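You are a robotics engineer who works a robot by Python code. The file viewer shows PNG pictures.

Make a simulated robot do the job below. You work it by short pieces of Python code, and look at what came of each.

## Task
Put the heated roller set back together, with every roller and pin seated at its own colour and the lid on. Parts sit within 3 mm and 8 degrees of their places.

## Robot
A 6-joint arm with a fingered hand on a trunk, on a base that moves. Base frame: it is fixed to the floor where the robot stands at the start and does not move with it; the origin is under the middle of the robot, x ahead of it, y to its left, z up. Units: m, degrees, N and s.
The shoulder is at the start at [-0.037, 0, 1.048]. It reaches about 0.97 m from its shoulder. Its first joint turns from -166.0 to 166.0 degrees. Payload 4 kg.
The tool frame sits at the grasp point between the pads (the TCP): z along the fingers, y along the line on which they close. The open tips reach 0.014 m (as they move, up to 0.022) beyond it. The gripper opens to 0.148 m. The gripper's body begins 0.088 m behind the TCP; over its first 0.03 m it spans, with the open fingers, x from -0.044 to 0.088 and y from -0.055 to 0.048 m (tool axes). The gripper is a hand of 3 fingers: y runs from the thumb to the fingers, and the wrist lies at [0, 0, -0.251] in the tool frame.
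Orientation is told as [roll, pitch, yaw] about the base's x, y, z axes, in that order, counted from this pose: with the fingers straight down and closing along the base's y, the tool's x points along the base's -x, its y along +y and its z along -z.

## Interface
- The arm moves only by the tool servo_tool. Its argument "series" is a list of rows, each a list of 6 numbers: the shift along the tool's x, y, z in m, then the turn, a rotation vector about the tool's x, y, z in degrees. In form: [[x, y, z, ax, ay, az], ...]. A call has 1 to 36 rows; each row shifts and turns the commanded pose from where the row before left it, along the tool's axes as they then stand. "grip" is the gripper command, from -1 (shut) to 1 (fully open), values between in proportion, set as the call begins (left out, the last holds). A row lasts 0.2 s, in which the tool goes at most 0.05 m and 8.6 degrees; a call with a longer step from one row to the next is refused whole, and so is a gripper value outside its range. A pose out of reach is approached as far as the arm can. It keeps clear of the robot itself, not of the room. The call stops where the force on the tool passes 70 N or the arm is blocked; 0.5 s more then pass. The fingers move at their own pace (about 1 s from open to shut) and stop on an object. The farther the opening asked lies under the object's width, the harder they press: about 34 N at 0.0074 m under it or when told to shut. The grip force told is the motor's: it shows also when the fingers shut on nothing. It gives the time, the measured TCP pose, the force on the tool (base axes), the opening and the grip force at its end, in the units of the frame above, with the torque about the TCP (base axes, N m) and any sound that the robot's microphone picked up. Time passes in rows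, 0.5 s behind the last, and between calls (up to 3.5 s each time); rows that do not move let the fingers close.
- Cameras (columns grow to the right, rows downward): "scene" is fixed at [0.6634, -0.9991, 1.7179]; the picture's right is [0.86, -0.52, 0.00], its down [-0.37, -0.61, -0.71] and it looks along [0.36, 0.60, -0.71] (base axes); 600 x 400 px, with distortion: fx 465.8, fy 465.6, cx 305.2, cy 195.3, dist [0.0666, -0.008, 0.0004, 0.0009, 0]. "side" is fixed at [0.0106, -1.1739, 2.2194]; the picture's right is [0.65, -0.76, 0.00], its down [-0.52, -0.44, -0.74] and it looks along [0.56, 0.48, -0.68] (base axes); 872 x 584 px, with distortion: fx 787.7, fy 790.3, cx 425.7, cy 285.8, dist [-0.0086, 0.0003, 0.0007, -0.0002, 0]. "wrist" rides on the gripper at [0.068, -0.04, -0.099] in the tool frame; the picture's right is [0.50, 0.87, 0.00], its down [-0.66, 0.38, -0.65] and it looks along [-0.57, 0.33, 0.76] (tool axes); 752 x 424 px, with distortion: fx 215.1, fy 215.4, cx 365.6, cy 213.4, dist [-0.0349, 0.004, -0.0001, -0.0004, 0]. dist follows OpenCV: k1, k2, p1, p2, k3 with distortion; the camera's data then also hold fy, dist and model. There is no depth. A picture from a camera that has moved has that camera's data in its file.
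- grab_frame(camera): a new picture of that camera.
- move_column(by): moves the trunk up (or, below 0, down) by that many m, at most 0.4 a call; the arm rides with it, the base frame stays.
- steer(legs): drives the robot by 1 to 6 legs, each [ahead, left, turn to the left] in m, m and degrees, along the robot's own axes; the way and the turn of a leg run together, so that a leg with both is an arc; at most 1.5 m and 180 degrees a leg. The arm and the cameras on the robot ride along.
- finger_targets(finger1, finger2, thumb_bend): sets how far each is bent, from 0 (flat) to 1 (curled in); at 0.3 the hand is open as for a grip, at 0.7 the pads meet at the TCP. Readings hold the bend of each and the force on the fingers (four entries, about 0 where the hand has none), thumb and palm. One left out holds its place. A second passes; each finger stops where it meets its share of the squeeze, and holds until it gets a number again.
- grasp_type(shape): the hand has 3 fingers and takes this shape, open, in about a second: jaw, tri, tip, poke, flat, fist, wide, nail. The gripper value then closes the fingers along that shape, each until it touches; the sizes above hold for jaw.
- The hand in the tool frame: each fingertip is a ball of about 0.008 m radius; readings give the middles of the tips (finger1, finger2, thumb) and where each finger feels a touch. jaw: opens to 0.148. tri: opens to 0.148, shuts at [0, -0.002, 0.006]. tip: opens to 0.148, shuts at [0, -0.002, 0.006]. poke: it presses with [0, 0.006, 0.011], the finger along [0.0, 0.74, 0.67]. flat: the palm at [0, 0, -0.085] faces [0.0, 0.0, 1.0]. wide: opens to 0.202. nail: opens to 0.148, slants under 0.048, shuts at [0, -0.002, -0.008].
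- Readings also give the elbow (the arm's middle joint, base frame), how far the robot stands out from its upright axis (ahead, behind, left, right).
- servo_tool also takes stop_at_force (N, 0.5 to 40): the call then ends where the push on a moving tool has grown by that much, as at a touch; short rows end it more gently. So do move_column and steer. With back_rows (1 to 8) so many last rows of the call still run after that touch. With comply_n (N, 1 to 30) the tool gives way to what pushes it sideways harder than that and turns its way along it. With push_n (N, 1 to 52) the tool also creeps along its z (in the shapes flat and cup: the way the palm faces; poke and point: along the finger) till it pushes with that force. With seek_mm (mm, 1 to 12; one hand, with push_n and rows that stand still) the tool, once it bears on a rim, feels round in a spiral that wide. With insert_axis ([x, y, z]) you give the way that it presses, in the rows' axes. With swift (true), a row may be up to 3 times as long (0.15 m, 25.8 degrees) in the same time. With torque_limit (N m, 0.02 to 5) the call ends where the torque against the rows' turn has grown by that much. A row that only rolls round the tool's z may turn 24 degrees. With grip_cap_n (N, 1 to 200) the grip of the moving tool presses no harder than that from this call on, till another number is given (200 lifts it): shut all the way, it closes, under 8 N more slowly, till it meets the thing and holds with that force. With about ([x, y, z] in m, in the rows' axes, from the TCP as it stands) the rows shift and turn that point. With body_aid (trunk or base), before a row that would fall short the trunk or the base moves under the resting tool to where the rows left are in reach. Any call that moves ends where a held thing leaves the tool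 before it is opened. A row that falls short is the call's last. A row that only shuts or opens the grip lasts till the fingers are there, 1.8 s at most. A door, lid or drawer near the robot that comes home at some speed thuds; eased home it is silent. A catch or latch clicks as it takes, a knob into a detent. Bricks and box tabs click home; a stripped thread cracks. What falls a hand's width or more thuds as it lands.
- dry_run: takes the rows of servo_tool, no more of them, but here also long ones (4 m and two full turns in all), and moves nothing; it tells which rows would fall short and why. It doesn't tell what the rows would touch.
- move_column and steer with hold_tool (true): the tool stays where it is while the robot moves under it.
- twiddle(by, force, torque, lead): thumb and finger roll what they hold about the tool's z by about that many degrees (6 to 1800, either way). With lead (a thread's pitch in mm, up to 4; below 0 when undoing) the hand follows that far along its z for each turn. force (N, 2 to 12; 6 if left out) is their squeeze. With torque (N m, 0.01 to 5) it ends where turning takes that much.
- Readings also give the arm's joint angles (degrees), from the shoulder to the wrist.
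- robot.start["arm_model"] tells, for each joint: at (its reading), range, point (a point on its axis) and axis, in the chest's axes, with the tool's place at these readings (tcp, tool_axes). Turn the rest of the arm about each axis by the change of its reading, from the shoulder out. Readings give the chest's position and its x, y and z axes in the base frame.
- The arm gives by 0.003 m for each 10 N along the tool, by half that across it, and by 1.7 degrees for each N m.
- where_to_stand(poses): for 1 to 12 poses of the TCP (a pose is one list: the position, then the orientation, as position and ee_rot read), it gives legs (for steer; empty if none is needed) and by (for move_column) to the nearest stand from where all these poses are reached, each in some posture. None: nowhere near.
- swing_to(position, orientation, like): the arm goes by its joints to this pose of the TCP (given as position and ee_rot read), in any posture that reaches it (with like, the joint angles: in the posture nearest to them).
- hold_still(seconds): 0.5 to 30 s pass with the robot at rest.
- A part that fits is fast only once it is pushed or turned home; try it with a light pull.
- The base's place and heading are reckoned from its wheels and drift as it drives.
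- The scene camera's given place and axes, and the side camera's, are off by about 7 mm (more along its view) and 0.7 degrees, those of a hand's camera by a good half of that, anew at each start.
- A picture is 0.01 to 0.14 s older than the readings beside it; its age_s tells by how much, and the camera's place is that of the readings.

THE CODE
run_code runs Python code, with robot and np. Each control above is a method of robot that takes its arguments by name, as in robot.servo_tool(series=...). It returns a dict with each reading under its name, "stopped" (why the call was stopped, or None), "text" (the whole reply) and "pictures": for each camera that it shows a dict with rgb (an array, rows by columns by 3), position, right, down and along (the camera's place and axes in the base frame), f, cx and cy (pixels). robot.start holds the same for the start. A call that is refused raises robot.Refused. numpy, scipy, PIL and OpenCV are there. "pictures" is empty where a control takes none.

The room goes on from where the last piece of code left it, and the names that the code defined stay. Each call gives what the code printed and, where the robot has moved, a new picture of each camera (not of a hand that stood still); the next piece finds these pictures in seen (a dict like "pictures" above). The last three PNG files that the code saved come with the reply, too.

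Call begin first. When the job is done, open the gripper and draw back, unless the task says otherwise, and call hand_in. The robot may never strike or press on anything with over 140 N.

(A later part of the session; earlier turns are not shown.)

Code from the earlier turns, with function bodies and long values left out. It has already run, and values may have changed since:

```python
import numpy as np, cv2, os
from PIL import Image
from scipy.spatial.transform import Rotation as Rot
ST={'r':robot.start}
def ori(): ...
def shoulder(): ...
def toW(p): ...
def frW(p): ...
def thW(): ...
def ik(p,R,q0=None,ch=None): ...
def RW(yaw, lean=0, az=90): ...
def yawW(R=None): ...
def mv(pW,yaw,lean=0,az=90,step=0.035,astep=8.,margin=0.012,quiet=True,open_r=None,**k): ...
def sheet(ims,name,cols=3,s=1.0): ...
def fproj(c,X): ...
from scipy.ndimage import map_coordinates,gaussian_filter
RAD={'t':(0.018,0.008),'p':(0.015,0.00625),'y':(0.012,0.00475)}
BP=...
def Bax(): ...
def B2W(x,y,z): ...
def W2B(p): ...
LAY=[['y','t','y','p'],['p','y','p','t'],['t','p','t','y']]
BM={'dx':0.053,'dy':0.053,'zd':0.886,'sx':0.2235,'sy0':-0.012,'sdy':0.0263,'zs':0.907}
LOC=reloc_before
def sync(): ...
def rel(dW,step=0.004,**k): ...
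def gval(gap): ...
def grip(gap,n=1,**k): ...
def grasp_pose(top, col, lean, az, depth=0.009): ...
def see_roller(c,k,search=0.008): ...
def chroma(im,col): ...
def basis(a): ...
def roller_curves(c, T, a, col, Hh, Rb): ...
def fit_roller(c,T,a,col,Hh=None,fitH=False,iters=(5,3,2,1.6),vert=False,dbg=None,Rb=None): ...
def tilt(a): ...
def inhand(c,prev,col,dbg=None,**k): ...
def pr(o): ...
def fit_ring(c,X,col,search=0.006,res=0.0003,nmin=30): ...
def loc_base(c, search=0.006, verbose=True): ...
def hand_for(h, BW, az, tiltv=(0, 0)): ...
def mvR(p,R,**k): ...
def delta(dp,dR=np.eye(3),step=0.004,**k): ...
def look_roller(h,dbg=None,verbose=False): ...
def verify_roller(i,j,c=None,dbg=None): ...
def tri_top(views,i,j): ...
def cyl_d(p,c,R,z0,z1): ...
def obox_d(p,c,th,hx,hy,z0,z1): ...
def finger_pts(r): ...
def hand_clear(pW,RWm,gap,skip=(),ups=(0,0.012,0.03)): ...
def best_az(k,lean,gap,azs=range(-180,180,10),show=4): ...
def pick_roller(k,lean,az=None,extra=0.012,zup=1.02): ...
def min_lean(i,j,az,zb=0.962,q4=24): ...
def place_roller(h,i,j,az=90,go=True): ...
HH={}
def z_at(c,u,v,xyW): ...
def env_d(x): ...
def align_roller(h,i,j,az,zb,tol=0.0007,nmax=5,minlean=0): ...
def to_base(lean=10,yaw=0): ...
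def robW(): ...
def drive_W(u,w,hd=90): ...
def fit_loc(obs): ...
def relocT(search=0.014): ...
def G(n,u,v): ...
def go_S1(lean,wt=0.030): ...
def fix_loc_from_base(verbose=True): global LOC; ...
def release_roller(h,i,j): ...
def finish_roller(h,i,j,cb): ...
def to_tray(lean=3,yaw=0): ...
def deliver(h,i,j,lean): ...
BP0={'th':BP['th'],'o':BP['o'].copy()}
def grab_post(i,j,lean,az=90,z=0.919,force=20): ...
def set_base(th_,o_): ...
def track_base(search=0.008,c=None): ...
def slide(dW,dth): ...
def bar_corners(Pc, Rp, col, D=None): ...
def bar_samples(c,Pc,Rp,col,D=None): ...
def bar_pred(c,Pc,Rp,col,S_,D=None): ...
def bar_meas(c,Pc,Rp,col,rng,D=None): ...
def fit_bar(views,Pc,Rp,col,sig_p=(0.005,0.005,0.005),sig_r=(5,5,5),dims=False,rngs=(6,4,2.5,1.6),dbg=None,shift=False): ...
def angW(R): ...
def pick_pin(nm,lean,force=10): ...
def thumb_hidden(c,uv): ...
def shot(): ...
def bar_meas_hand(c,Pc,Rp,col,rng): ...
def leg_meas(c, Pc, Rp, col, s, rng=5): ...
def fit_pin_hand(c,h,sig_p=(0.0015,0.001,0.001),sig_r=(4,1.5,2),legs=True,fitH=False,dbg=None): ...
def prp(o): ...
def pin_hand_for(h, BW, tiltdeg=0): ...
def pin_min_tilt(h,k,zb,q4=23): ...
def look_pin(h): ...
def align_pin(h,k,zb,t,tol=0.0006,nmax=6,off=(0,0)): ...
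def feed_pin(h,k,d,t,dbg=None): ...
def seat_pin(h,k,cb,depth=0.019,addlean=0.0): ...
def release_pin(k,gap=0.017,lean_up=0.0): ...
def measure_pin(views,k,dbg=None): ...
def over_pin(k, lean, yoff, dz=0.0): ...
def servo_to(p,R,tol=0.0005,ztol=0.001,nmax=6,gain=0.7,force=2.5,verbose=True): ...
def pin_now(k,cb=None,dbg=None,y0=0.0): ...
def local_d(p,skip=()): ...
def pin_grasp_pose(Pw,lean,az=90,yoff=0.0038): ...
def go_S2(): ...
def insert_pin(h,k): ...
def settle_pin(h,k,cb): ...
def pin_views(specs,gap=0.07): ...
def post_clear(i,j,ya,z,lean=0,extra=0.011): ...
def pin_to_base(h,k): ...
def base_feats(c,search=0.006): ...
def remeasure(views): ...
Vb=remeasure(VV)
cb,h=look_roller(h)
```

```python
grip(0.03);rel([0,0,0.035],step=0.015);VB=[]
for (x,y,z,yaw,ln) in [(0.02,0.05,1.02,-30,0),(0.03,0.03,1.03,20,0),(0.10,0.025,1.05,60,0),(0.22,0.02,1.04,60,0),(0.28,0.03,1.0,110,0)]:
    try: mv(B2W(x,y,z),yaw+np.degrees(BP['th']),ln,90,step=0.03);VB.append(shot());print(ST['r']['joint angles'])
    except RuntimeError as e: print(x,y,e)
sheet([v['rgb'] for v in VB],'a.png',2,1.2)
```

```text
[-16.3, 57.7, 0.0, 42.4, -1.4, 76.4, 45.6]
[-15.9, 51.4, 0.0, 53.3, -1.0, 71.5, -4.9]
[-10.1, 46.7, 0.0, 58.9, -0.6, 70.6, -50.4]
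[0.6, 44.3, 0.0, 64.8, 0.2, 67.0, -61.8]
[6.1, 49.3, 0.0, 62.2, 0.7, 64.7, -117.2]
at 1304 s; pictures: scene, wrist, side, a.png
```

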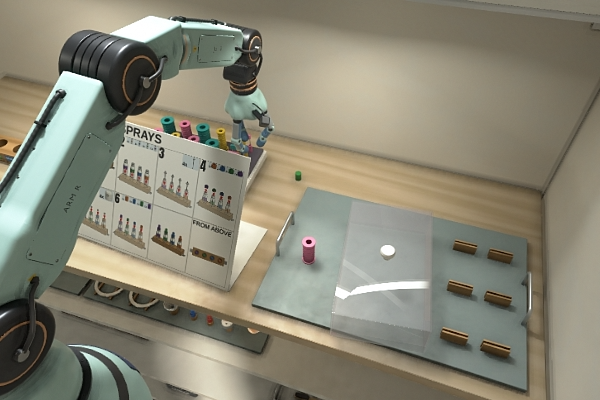

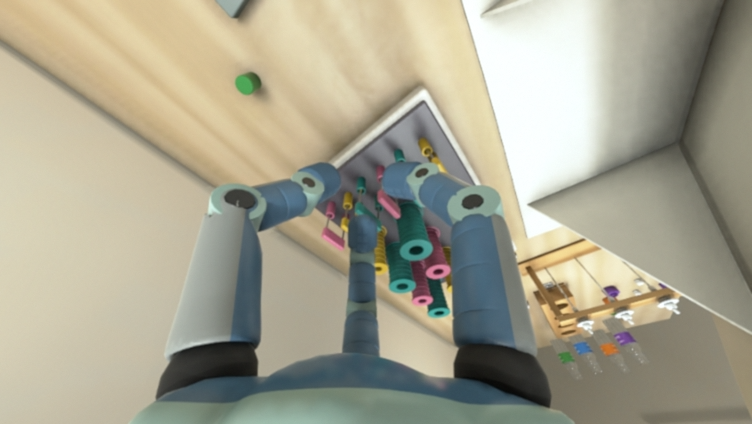

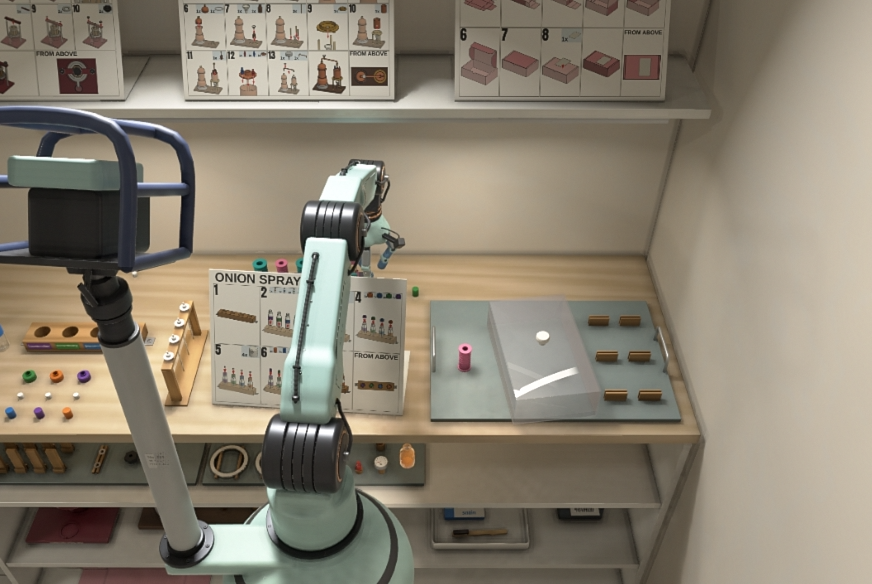

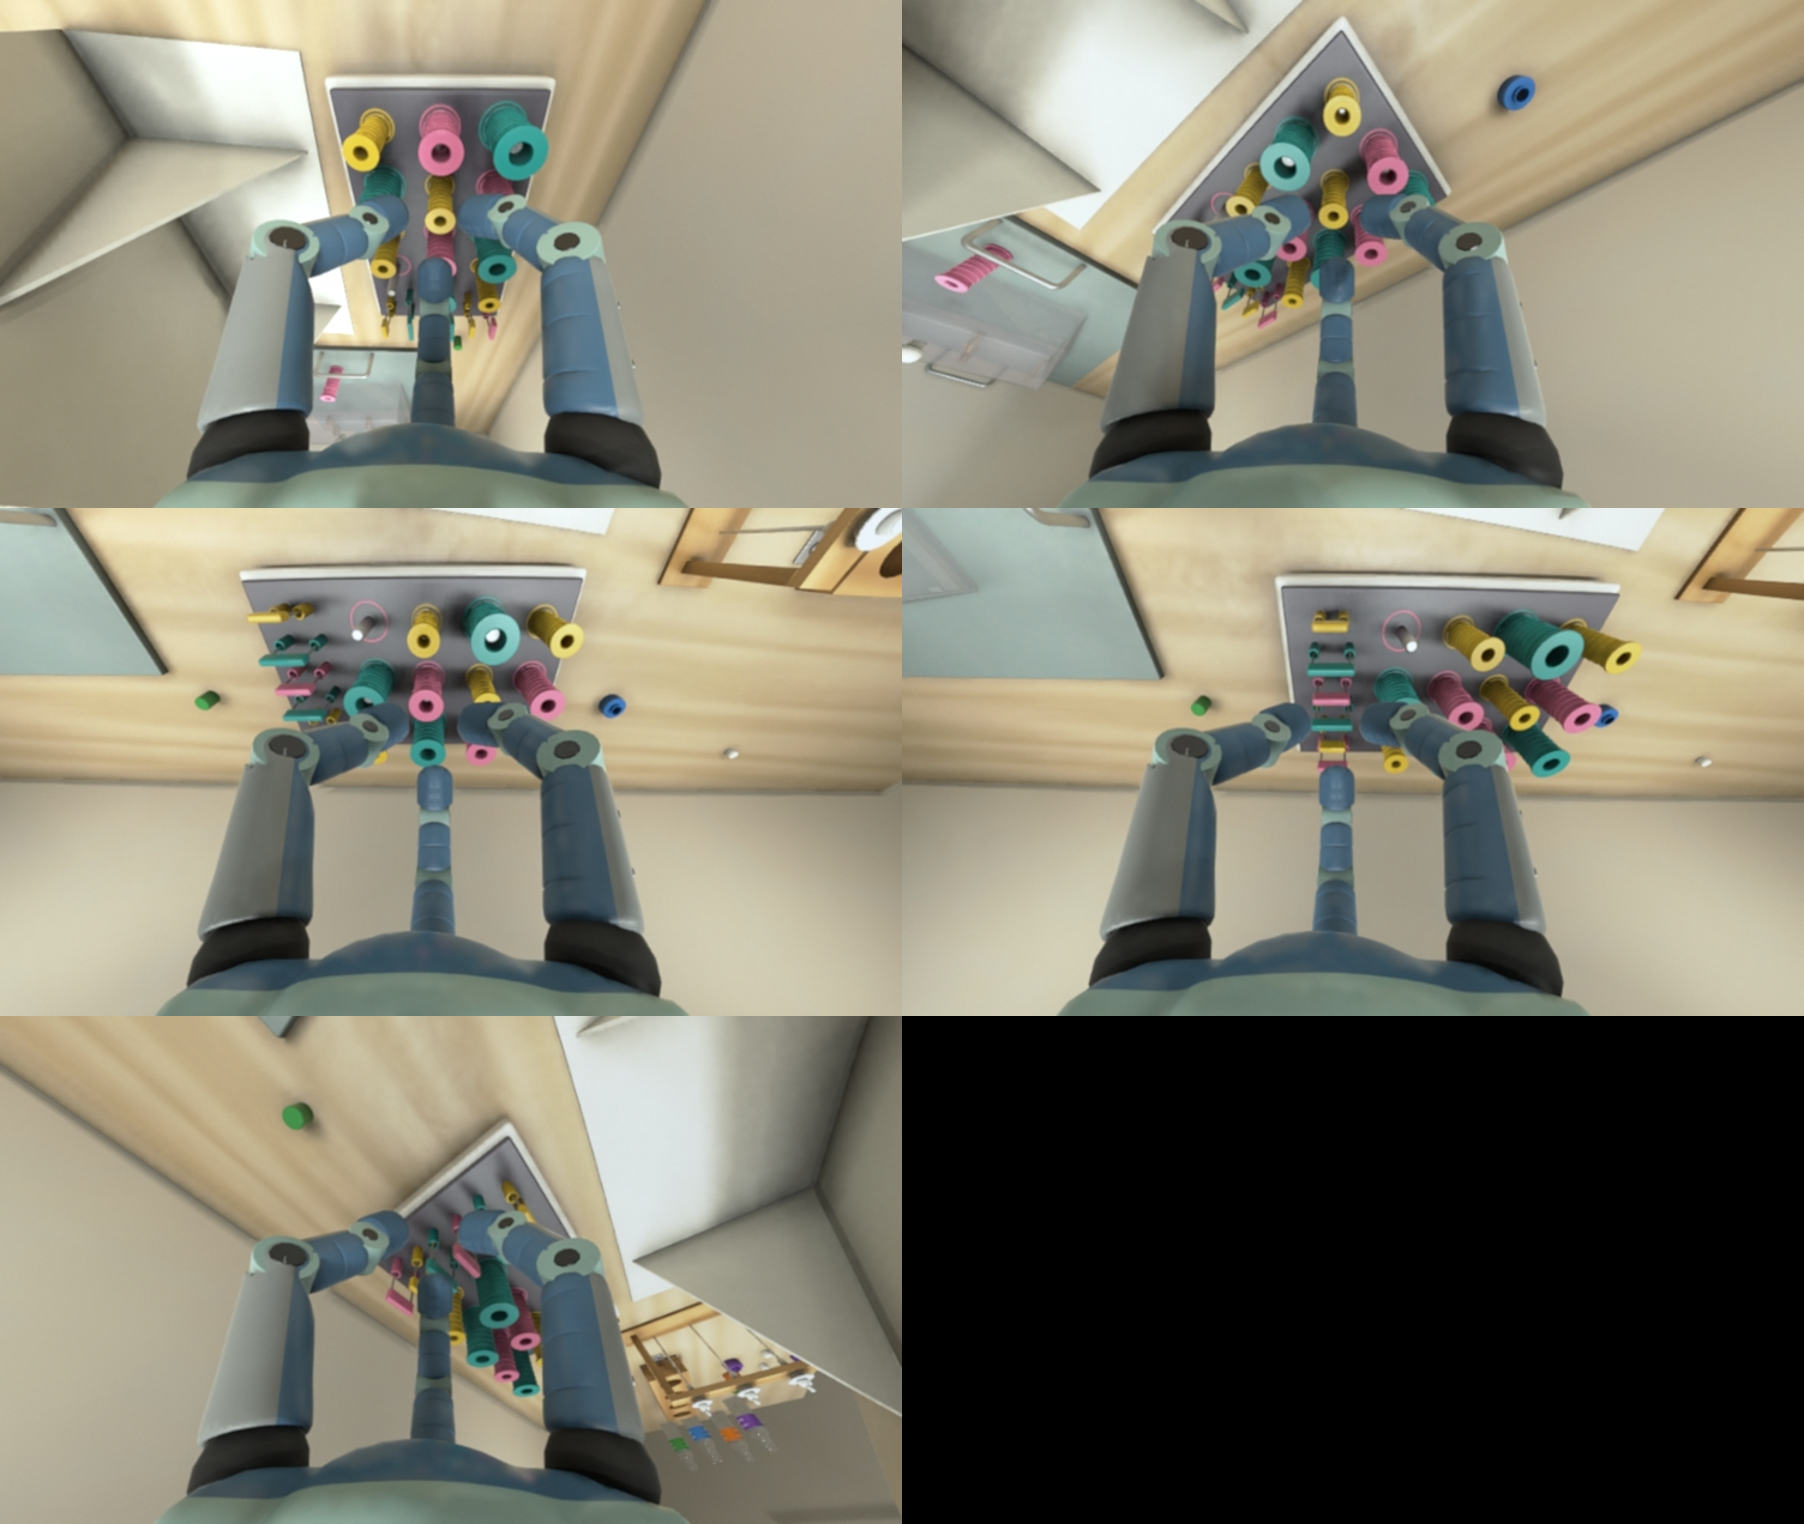

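```python
mv((0.85,0.66,1.0),145,0,90,step=0.03);VB.append(shot())
mv((0.85,0.655,0.925),145,0,90,step=0.02);VB.append(shot())
mv((0.85,0.655,0.925),95,0,90,step=0.02);VB.append(shot())
mv((0.85,0.66,1.0),60,0,90,step=0.02);VB.append(shot())
VBb=[]
for v in VB:
    b=loc_base(v);VBb.append(b if b is not None and b['nfeat']>=4 else v)
sheet([v['rgb'] for v in VB[5:]],'a.png',2,1.2)
```

```text
base fit 8 / 8 med px 0.15 shift mm [-1.5 -1.1 -0.4] rot [-0.02  0.03 -0.13]
 base fit 8 / 9 med px 0.12 shift mm [-1.6 -0.4 -0.2] rot [-0.01 -0.   -0.05]
 base fit 14 / 15 med px 0.15 shift mm [-0.9 -0.8  0.3] rot [ 0.    0.04 -0.11]
 base fit 11 / 14 med px 0.2 shift mm [-0.8 -0.5 -0.6] rot [ 0.04  0.06 -0.13]
 base fit 7 / 7 med px 0.11 shift mm [-1.3 -0.8 -0. ] rot [-0.04 -0.03 -0.17]
 base fit 10 / 10 med px 0.13 shift mm [-1.  -0.6 -0.5] rot [-0.05 -0.05 -0.1 ]
 base fit 3 / 3 med px 0.15 shift mm [-0.9 -1.4  0. ] rot [ 0.   -0.01 -0.12]
 base fit 4 / 4 med px 0.09 shift mm [-1.   0.9 -0.1] rot [0.01 0.02 0.18]
 base fit 12 / 13 med px 0.25 shift mm [-1.1 -0.4 -1.5] rot [-0.03  0.03 -0.17]
at 1312 s; pictures: scene, wrist, side, a.png
```

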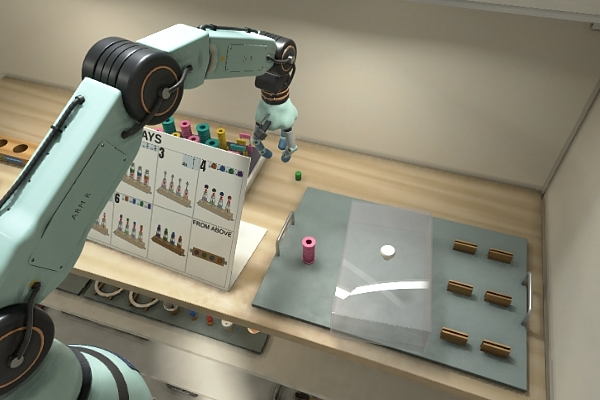

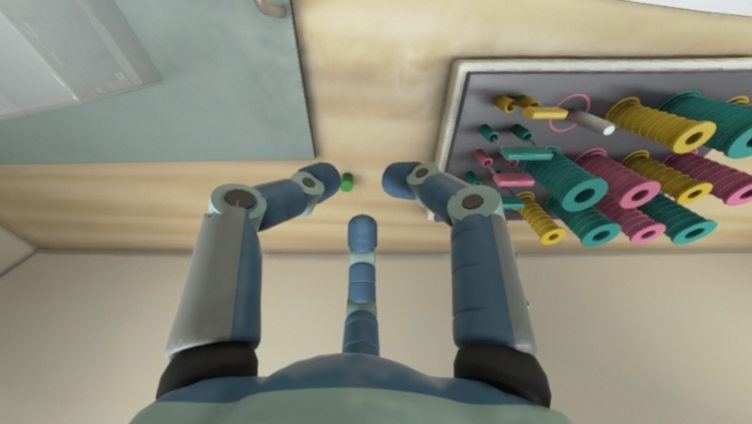

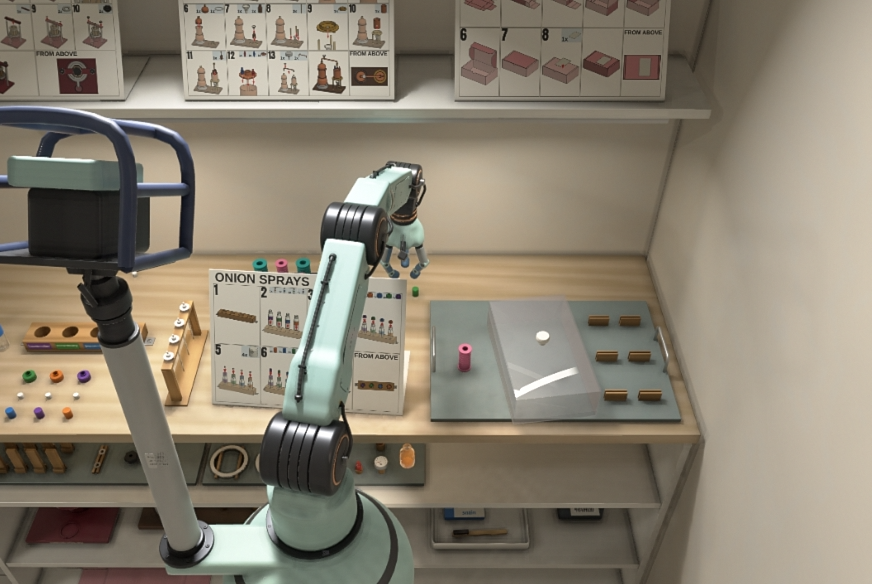

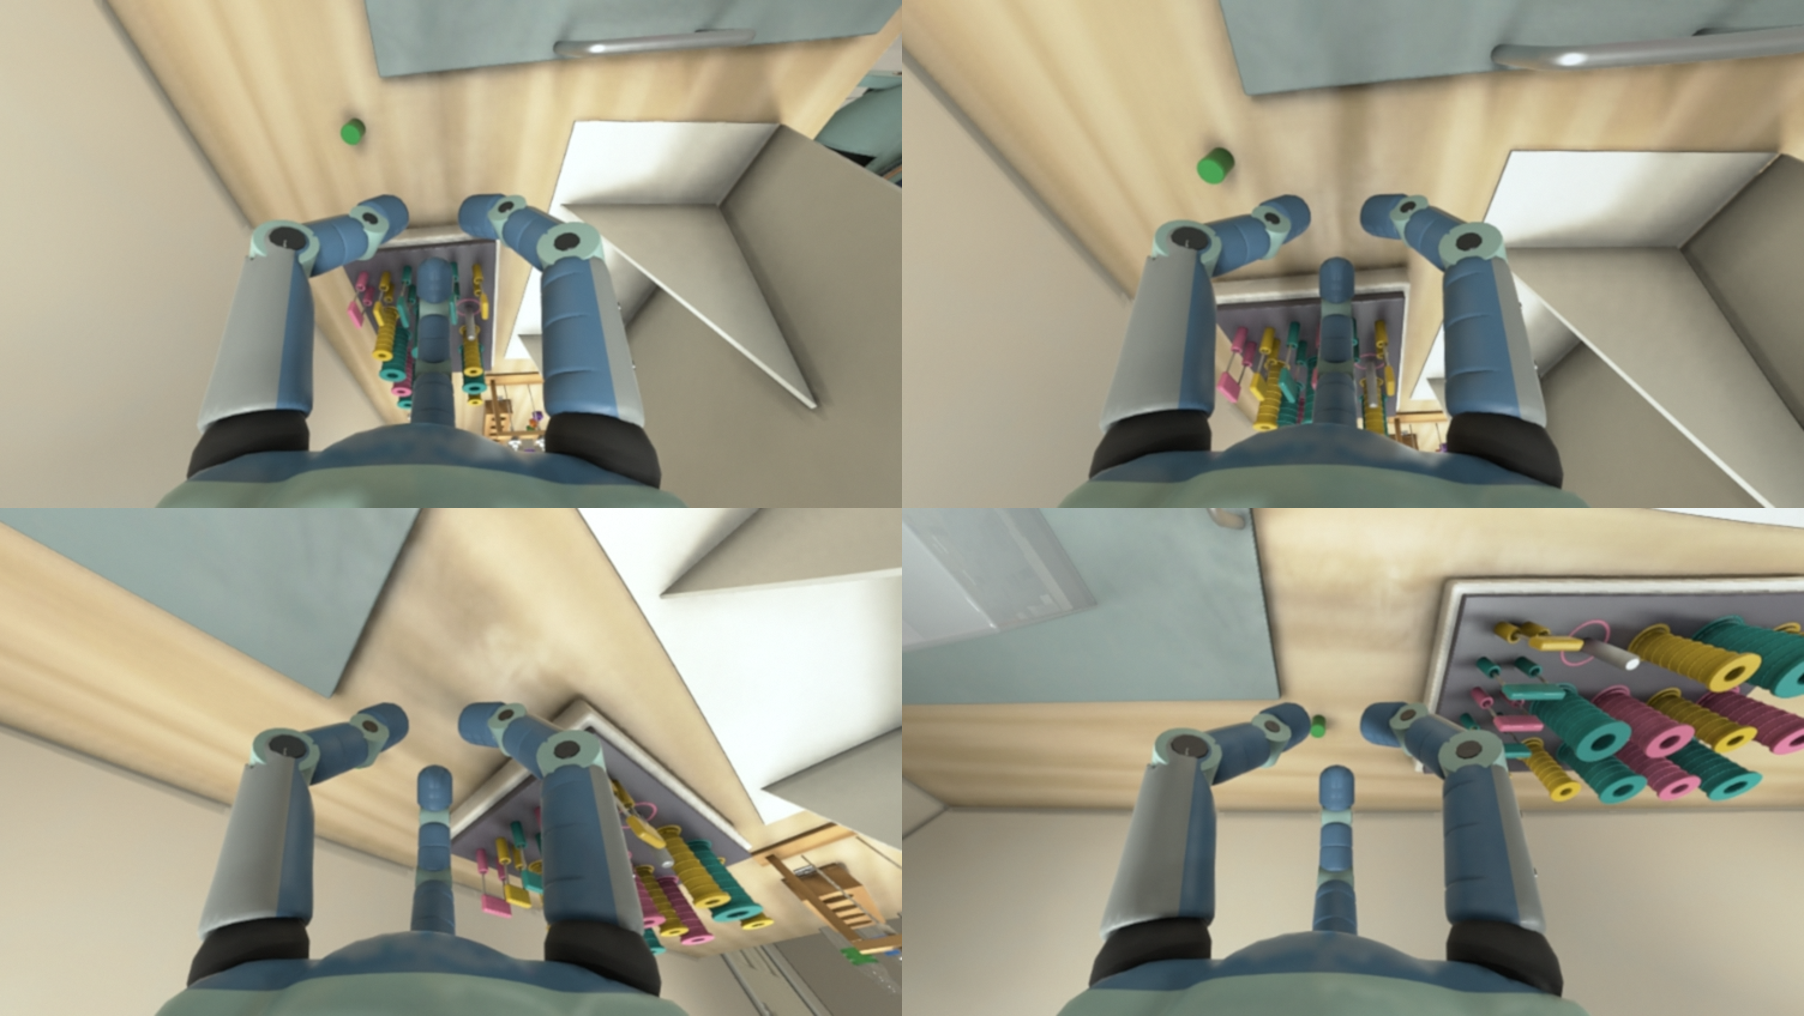

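```python
def prof(c,edge,lo,hi,a0,a1,z):
    # brightness along the normal of an edge of the base, on plane z
    s=np.arange(lo,hi,0.0001);t=np.linspace(a0,a1,15);S,T=np.meshgrid(s,t)
    P=np.stack([S,T],-1) if edge=='x' else np.stack([T,S],-1)
    ex,ey=Bax();W_=np.r_[BP['o'],z]+P[...,:1]*ex+P[...,1:]*ey
    uv=fproj(c,frW(W_.reshape(-1,3))).reshape(len(t),len(s),2)
    I=np.stack([map_coordinates(c['rgb'][...,i].astype(np.float32),[uv[...,1],uv[...,0]],order=3,mode='constant') for i in range(3)],-1)
    return s,np.median(I,0)
import matplotlib;matplotlib.use('Agg');import matplotlib.pyplot as plt
fig,ax=plt.subplots(2,2,figsize=(18,12));ax=ax.ravel();zd=BM['zd']
for n,(edge,lo,hi,L) in enumerate([('x',0.25,0.305,[(3,-0.02,0.02),(4,-0.025,0.02),(5,0.0,0.05),(6,0.07,0.10),(8,-0.02,0.04)]),('y',-0.065,-0.025,[(0,-0.01,0.03),(1,0.0,0.06),(2,0.2,0.25),(3,0.2,0.25),(4,0.18,0.25),(8,0.2,0.25)]),('x',-0.055,-0.015,[(0,0.0,0.1),(1,-0.02,0.02),(2,-0.03,-0.015)])]):
    for k,a0,a1 in L:
        c=VBb[k];s,I=prof(c,edge,lo,hi,a0,a1,zd);cb_=W2B(toW(c['position']));e=0.264 if n==0 else(-0.034 if n==1 else -0.026)
        slope=(cb_[0 if edge=='x' else 1]-e)/(cb_[2]-zd)
        ax[n].plot(s*1000,I.mean(1),label=f'v{k} slope {slope:.2f}')
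    ax[n].legend();ax[n].grid(which='both');ax[n].minorticks_on()
for v in Vb:
    s,I=prof(v,'y',0.125,0.16,0.18,0.25,zd);cb_=W2B(toW(v['position']));ax[3].plot(s*1000,I.mean(1),label=f'slope {(cb_[1]-0.14)/(cb_[2]-zd):.2f}')
ax[3].legend();ax[3].grid(which='both');ax[3].minorticks_on();plt.tight_layout();plt.savefig('a.png',dpi=95);plt.close()
sheet([cv2.resize(VB[7]['rgb'][140:300,360:640],None,fx=4,fy=4,interpolation=cv2.INTER_CUBIC),cv2.resize(VB[8]['rgb'][40:200,400:680],None,fx=4,fy=4,interpolation=cv2.INTER_CUBIC)],'b.png',1)
```

```text
Traceback (most recent call last):
  File "code110", line 9, in <module>
    import matplotlib;matplotlib.use('Agg');import matplotlib.pyplot as plt
    ^^^^^^^^^^^^^^^^^
ModuleNotFoundError: No module named 'matplotlib'
at 1312 s; pictures: none, as the robot has not moved
```

```python
zd=BM['zd'];rows=[]
def strip(s,I,label):
    im=np.repeat(np.repeat(np.clip(I,0,255).astype(np.uint8)[None],44,0),2,1);im=np.ascontiguousarray(np.pad(im,((0,0),(0,1200-im.shape[1]),(0,0))))
    for k,x in enumerate(s):
        m=round(x*10000)
        if m%10==0: cv2.line(im,(2*k,38 if m%50 else 30),(2*k,44),(255,0,0),1)
        if m%50==0: cv2.putText(im,str(m//10),(2*k+2,34),0,0.35,(255,0,0),1)
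    cv2.putText(im,label,(3,12),0,0.45,(0,0,255),1);return im
for n,(edge,lo,hi,L) in enumerate([('x',0.25,0.305,[(3,-0.02,0.02),(4,-0.025,0.02),(8,-0.02,0.04),(5,0.0,0.05),(6,0.07,0.10)]),('y',-0.065,-0.025,[(0,-0.01,0.03),(1,0.0,0.06),(2,0.2,0.25),(3,0.2,0.25),(4,0.18,0.25),(8,0.2,0.25)]),('x',-0.055,-0.015,[(0,0.0,0.1),(1,-0.02,0.02),(2,-0.03,-0.015)])]):
    for k,a0,a1 in L:
        c=VBb[k];s,I=prof(c,edge,lo,hi,a0,a1,zd);cb_=W2B(toW(c['position']));e=0.264 if n==0 else(-0.034 if n==1 else -0.026)
        slope=(cb_[0 if edge=='x' else 1]-e)/(cb_[2]-zd);rows.append(strip(s,I,f'{edge} v{k} slope {slope:.2f} h {cb_[2]-zd:.3f}'))
for v in Vb:
    s,I=prof(v,'y',0.125,0.16,0.17,0.2,zd);cb_=W2B(toW(v['position']));rows.append(strip(s,I,f'back slope {(cb_[1]-0.14)/(cb_[2]-zd):.2f}'))
Image.fromarray(np.concatenate(rows)).save('a.png')
sheet([cv2.resize(VB[7]['rgb'][140:300,360:640],None,fx=4,fy=4,interpolation=cv2.INTER_CUBIC),cv2.resize(VB[8]['rgb'][40:200,400:680],None,fx=4,fy=4,interpolation=cv2.INTER_CUBIC)],'b.png',1)
```

```text
at 1312 s; pictures: a.png, b.png
```

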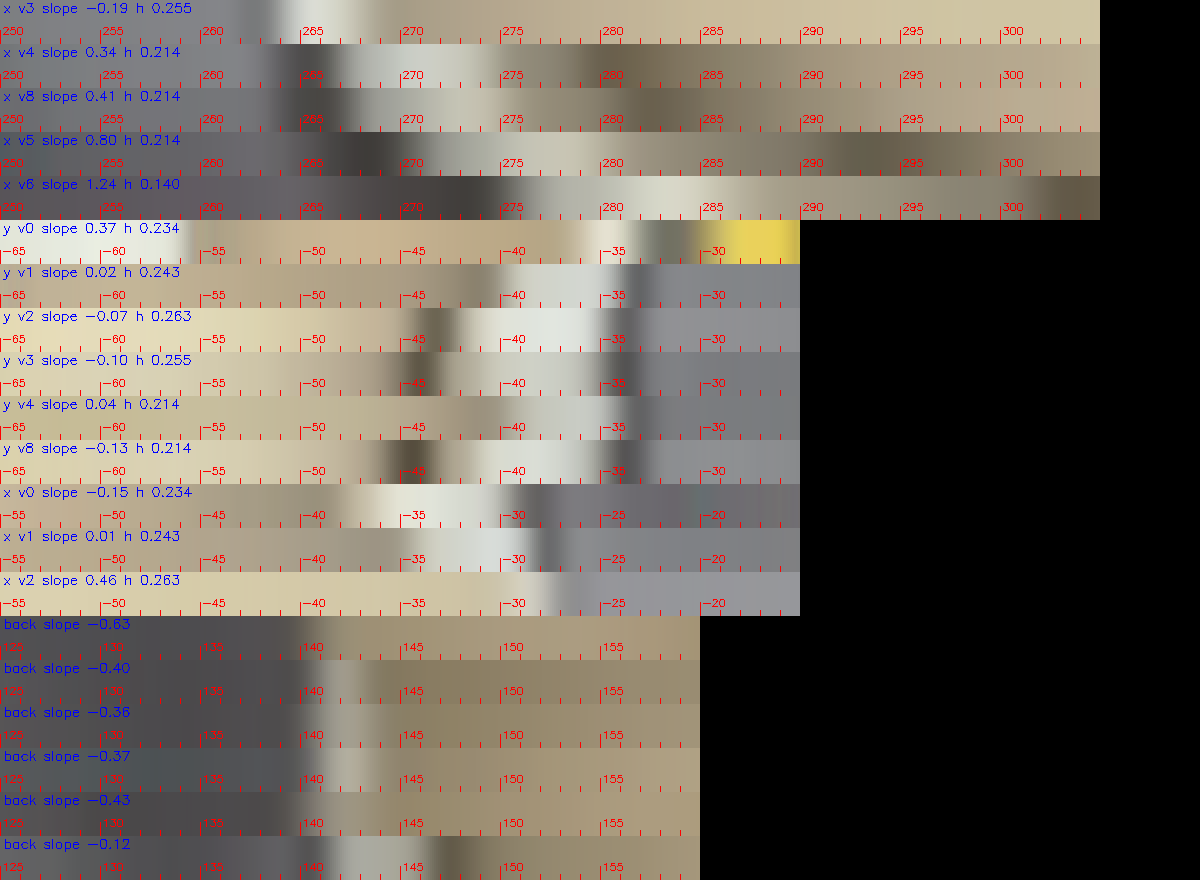

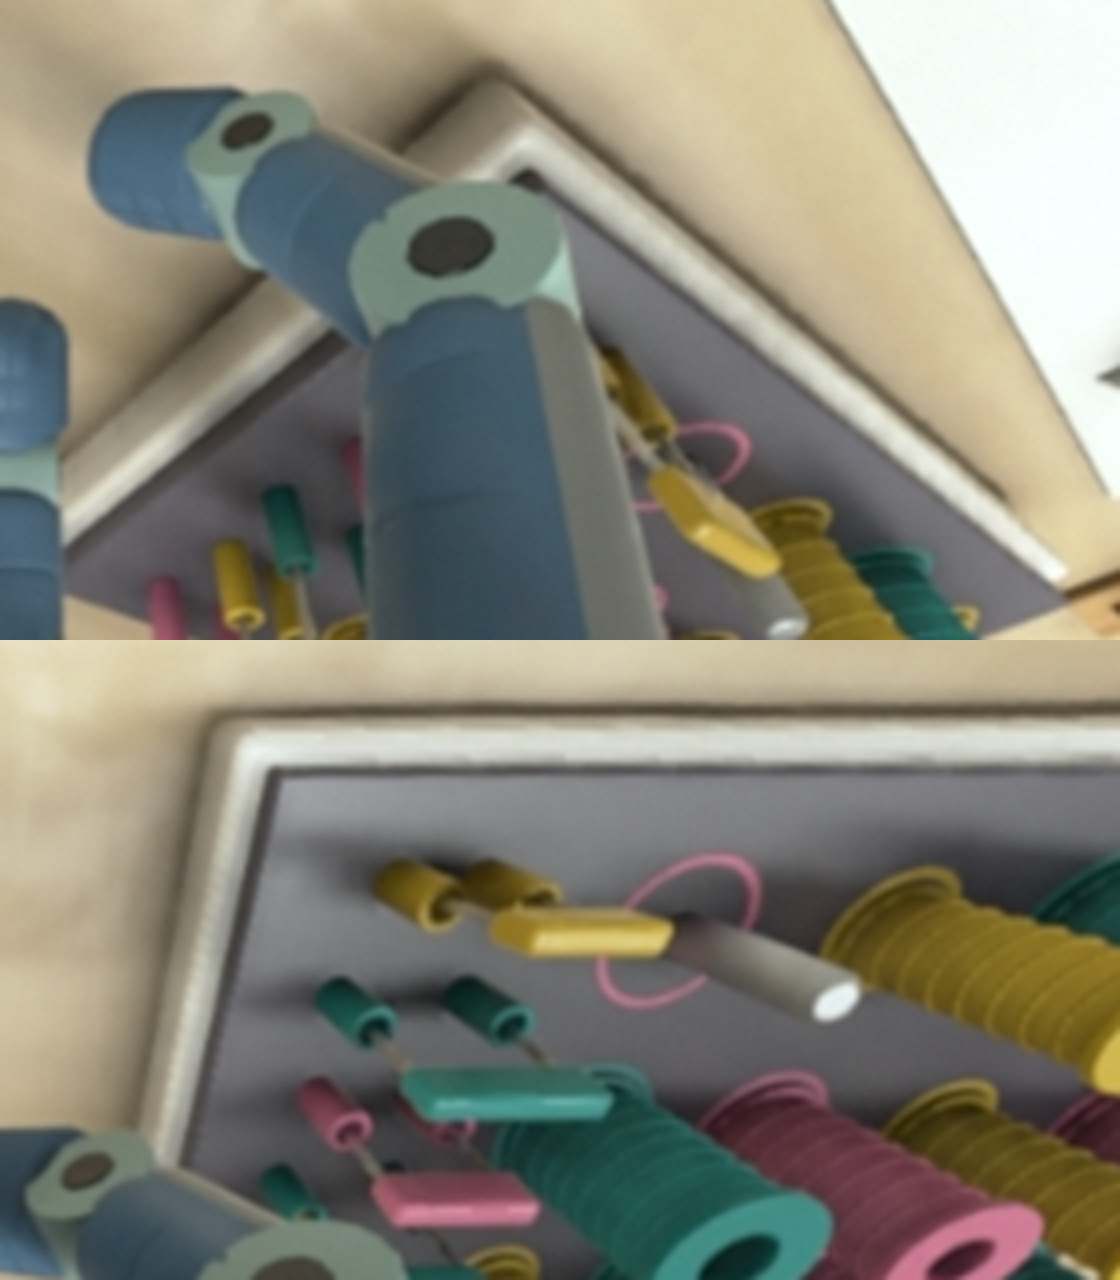

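```python
DECK={'x0':-0.0278,'x1':0.2637,'y0':-0.0343,'y1':0.1404,'zl':0.8767}
print('shoulder',toW(shoulder()),'robot',robW())
t0=BP0['th'];C0=BP0['o']+0.118*np.array([np.cos(t0),np.sin(t0)])+0.053*np.array([-np.sin(t0),np.cos(t0)]);print(C0,B2W(0.118,0.053,0))
for dw in(0,-0.005,-0.01,-0.015,-0.02,-0.025):
    o=[]
    for z in(0.965,1.0,1.06):
        q,e=ik(frW([C0[0],C0[1]+dw,z]),RW(0,0,90),[0,55,0,50,0,65,0]);o.append((round(q[3]),round(e*1000,1)))
    print(dw,o)
```

```text
shoulder [0.7128 0.0185 1.1701] robot [ 0.7103  0.027  90.8557]
[0.6029 0.7381] [0.6083 0.6866 0.    ]
0 [(20, 6.7), (20, 9.7), (20, 18.7)]
-0.005 [(12, 0.8), (2, 3.6), (20, 13.8)]
-0.01 [(25, 0.0), (19, 0.0), (21, 8.6)]
-0.015 [(31, 0.0), (27, 0.0), (25, 2.3)]
-0.02 [(35, 0.0), (32, 0.0), (21, 0.0)]
-0.025 [(39, 0.0), (36, 0.0), (28, 0.0)]
at 1312 s; pictures: none, as the robot has not moved
```

```python
def grab_post2(i,j,ya,z=0.925,extra=0.007,force=20):
    yaw=ya+np.degrees(BP['th']);R=RW(yaw,0,90);g=B2W(i*BM['dx'],j*BM['dy'],z+0.006)
    gap=2*(RAD[LAY[j][i]][1]-0.002)+extra;grip(gap,n=2)
    cl=hand_clear(g,LOC['R'].T@R,gap,skip=((i,j),));print(' clearance',cl,gap);assert cl[0]>0.003
    mv([g[0],g[1],1.0],yaw,0,90);fix_loc_from_base();mv(g+[0,0,0.04],yaw,0,90,step=0.015)
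    for dz in(0.018,0.018,0.0):
        cb=loc_base(shot());e=toW(cb['tp'])-g;print(' err',(e*1000).round(1))
        r=rel([-e[0]*0.8,-e[1]*0.8,dz-e[2]],step=0.004,stop_at_force=3)
        if r['stopped']: raise RuntimeError('stopped')
    cb=loc_base(shot());e=toW(cb['tp'])-g;print(' err',(e*1000).round(1));return cb,e
mv((0.80,0.68,1.02),10,0,90);cb,e=grab_post2(3,0,-1)
```

```text
clearance (np.float64(0.0048025395802277025), ('pin', 1)) 0.0155
 base fit 10 / 10 med px 0.12 shift mm [-1.5 -0.6 -0.6] rot [ 0.05  0.01 -0.03]
 robot [ 0.7084  0.0265 90.8261]
 base fit 9 / 10 med px 0.15 shift mm [1.6 0.3 0.4] rot [ 0.01 -0.03 -0.04]
 err [-0.  -0.1 39.4]
 base fit 7 / 7 med px 0.18 shift mm [ 1.7 -0.   0.1] rot [ 0.02 -0.   -0.  ]
 err [ 1.2 -0.9 17.8]
 base fit 7 / 7 med px 0.18 shift mm [ 1.3 -0.8  0. ] rot [-0.01  0.01 -0.02]
 err [ 0.1  0.5 18.2]
 base fit 9 / 9 med px 0.15 shift mm [1.2 0.5 0.1] rot [-0.02  0.02  0.04]
 err [0.3 0.4 1.1]
at 1322 s; pictures: scene, wrist, side
```

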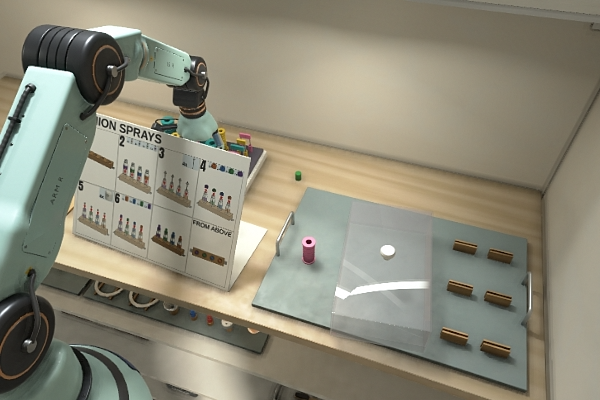

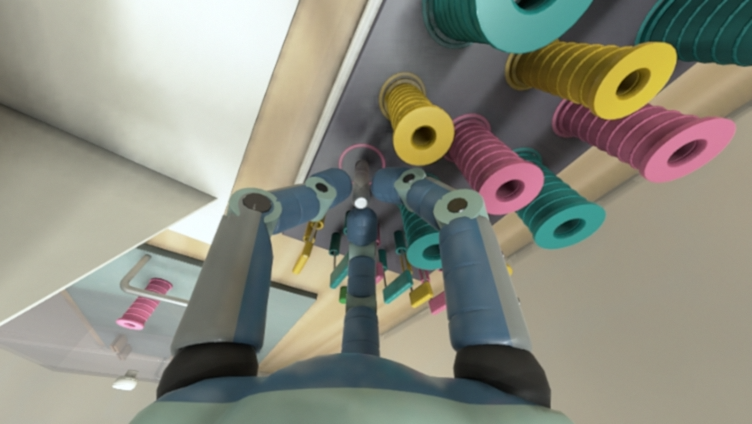

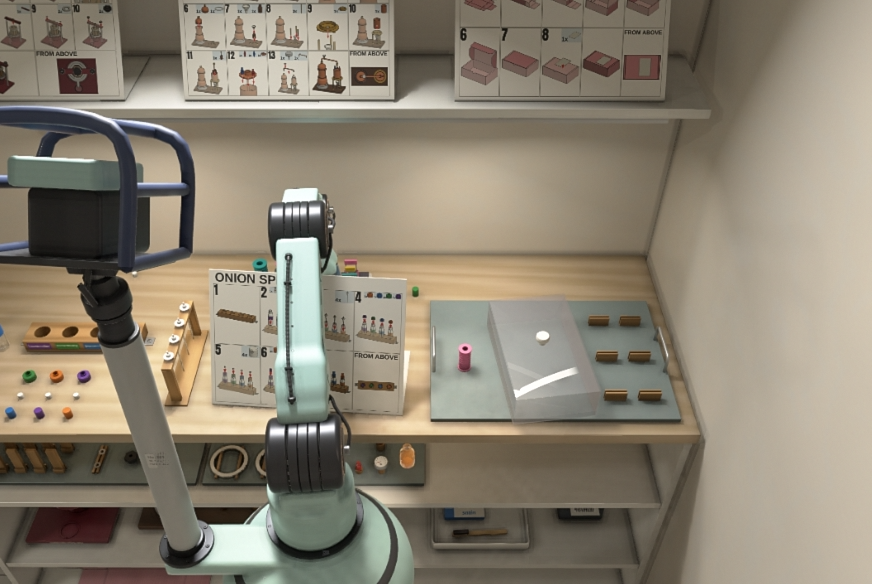

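```python
rel([0,0,-0.0022],step=0.001,stop_at_force=3)
grip(0,n=3,grip_cap_n=5);r=grip(0,n=2,grip_cap_n=20);print(' gap',r['finger_gap'],r['finger forces'],r['wrist_force'])
def slide2(dW,dth,pv=(0.159,0.0)):
    P=B2W(*pv,0)[:2]+np.array(dW[:2])
    r=delta(LOC['R']@np.array([dW[0],dW[1],0.]),Rot.from_euler('z',dth,degrees=True).as_matrix(),step=0.0015,stop_at_force=16,gain=0)
    th_=BP['th']+np.radians(dth);set_base(th_,P-pv[0]*np.array([np.cos(th_),np.sin(th_)])-pv[1]*np.array([-np.sin(th_),np.cos(th_)]))
    print(' F',(LOC['R'].T@np.array(r['wrist_force'])).round(1),r['stopped'],'gap',r['finger_gap'],'hand yaw',round(yawW(ori())[0],1),end='');track_base();return r
track_base();slide2([0.0004,0.004],0.4);slide2([0.0006,0.006],1.3);
```

```text
gap 0.0049 [15.1, 13.9, 0.0, 0.0, 16.5, 0.0] [-0.2, -0.6, 0.1]
  base angle 1.82 centre moved mm [  4.6 -51.6] nf 8 k5 dist 0.737
 F [-0.9 -7.3  1. ] None gap 0.0049 hand yaw 1.1  base angle 1.88 centre moved mm [  4.2 -51.1] nf 7 k5 dist 0.736
 F [ 1.7 -9.5  0.7] None gap 0.0051 hand yaw 2.0  base angle 2.75 centre moved mm [  5.1 -46.7] nf 7 k5 dist 0.743
at 1327 s; pictures: scene, wrist, side
```

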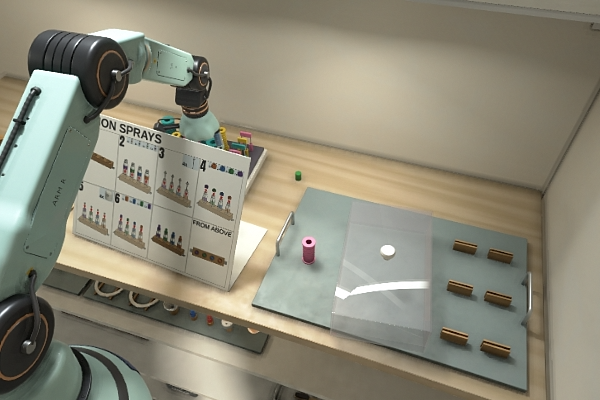

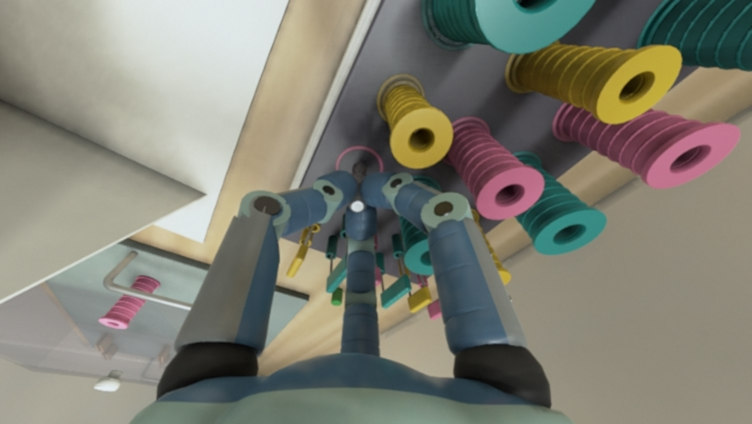

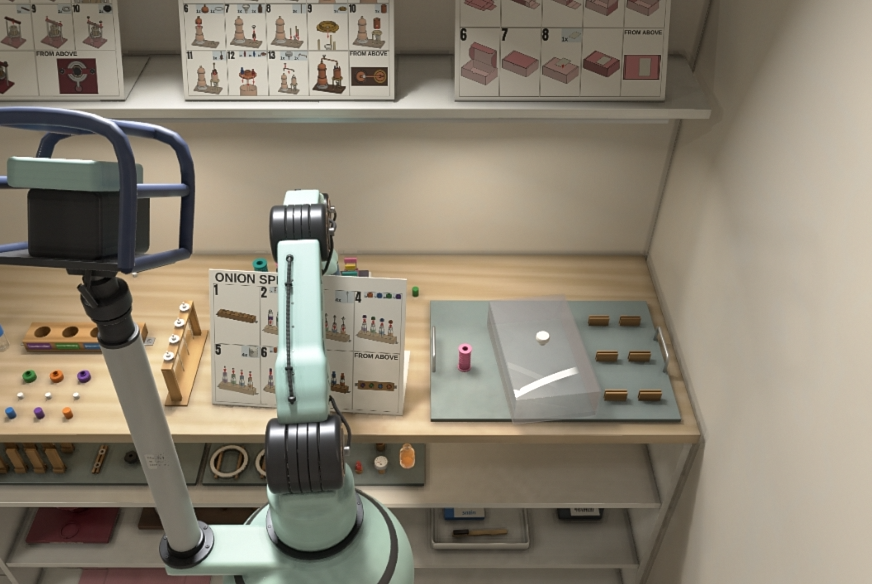

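```python
for n in range(6):
    off=B2W(0.118,0.053,0)[:2]-C0
    if off[1]>-0.0225: break
    d=min(0.007,(-0.0205-off[1])*1.2);rel_yaw=yawW(ori())[0]-np.degrees(BP['th'])+1
    r=slide2([0.0003,d],np.clip(200*d-0.7*rel_yaw,0,2.2))
    if r['stopped']: break
```

```text
F [ 1.8 -9.6  0. ] None gap 0.0051 hand yaw 3.3  base angle 3.97 centre moved mm [  4.8 -41.8] nf 8 k5 dist 0.749
 F [ 1.3 -9.1  0.3] None gap 0.005 hand yaw 4.8  base angle 5.04 centre moved mm [  5.6 -37.9] nf 6 k5 dist 0.755
 F [ 2.4 -9.7  0.4] None gap 0.0053 hand yaw 5.2  base angle 6.34 centre moved mm [  4.8 -31.4] nf 7 k5 dist 0.765
 F [  0.6 -11.    1.9] None gap 0.0058 hand yaw 7.1  base angle 7.69 centre moved mm [  4.6 -26.3] nf 5 k5 dist 0.772
 F [  2.3 -10.1   1.5] None gap 0.0054 hand yaw 8.3  base angle 8.97 centre moved mm [  3.9 -19.4] nf 6 k5 dist 0.781
at 1335 s; pictures: scene, wrist, side
```

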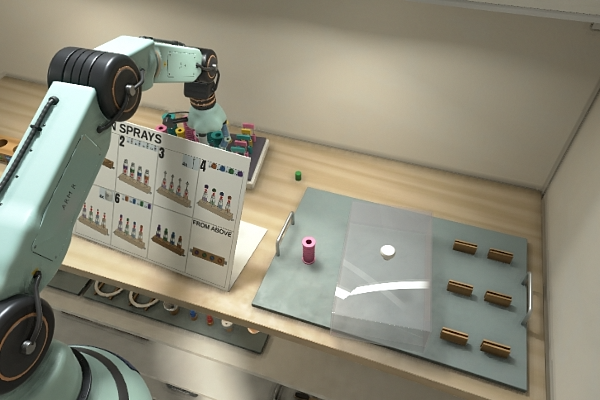

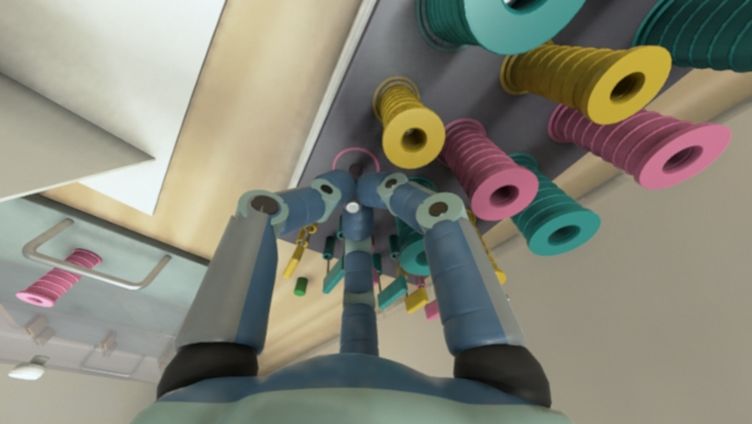

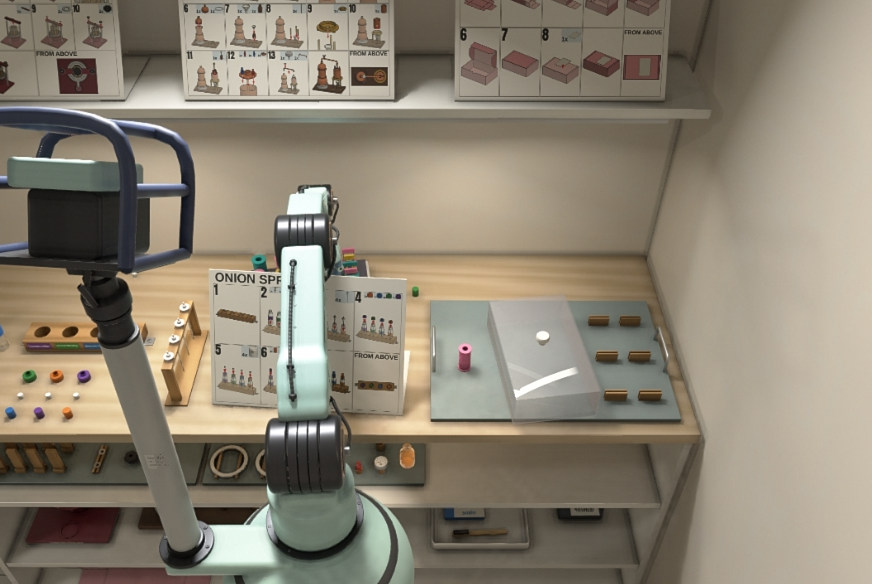

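```python
r=rel([0,-0.0035,0],step=0.001,gain=0);print(LOC['R'].T@np.array(r['wrist_force']))
grip(0.0155,n=4);sync();cb=loc_base(shot());print((W2B(toW(cb['tp']))-[0.1592,0,0.93])*1000)
r=rel([0,0,0.05],step=0.004,stop_at_force=3);print(r['stopped'])
grip(0.06);VV=[]
for (x,y,z,yaw,ln) in [(0.17,0.02,1.01,0,0),(0.22,0.04,1.01,0,3),(0.13,0.04,1.03,-30,2),(0.07,0.05,1.03,0,2),(0.11,0.02,1.04,55,0)]:
    mv(B2W(x,y,z),yaw+np.degrees(BP['th']),ln,90,step=0.025);VV.append(shot());track_base(c=VV[-1])
Vb=remeasure(VV)
sheet([v['rgb'][:300,150:650] for v in VV],'a.png',3,1.2)
```

```text
[ 1.4594 -3.1449 -0.2   ]
 base fit 6 / 10 med px 0.34 shift mm [-0.6  1.  -0.2] rot [ 0.08  0.26 -0.01]
[-2.7358  4.6657 -0.4727]
None
  base angle 9.0 centre moved mm [  4.8 -20.5] nf 10 k5 dist 0.779
  base angle 9.2 centre moved mm [  4.2 -20.4] nf 11 k5 dist 0.779
  base angle 9.17 centre moved mm [  5.3 -20. ] nf 14 k5 dist 0.779
  base angle 9.14 centre moved mm [  5.2 -20.5] nf 8 k5 dist 0.779
  base angle 9.26 centre moved mm [  4.  -20.8] nf 12 k5 dist 0.779
views [(8, [-0.8, -0.3, 0.4]), (10, [-0.2, -0.3, -0.8]), (9, [-1.1, -1.2, -0.1]), (7, [0.1, -0.6, 0.7])]
(0, 0) 1 off [ 0.2 -0.8] sd [0. 0.]
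(1, 0) 2 off [-0.  -0.7] sd [0.09 0.13]
(1, 1) 2 off [ 0.  -0.4] sd [0.1  0.16]
(1, 2) 3 off [ 0.  -0.5] sd [0.13 0.19]
(2, 0) 3 off [-0.6 -0.1] sd [0.07 0.06]
(2, 1) 3 off [-0.5  0.4] sd [0.09 0.07]
(2, 2) 4 off [-0.  0.] sd [0.09 0.16]
(3, 1) 4 off [-0.4 -0.3] sd [0.01 0.04]
(3, 2) 2 off [-0.3 -0.5] sd [0.02 0.08]
at 1350 s; pictures: scene, wrist, side, a.png
```

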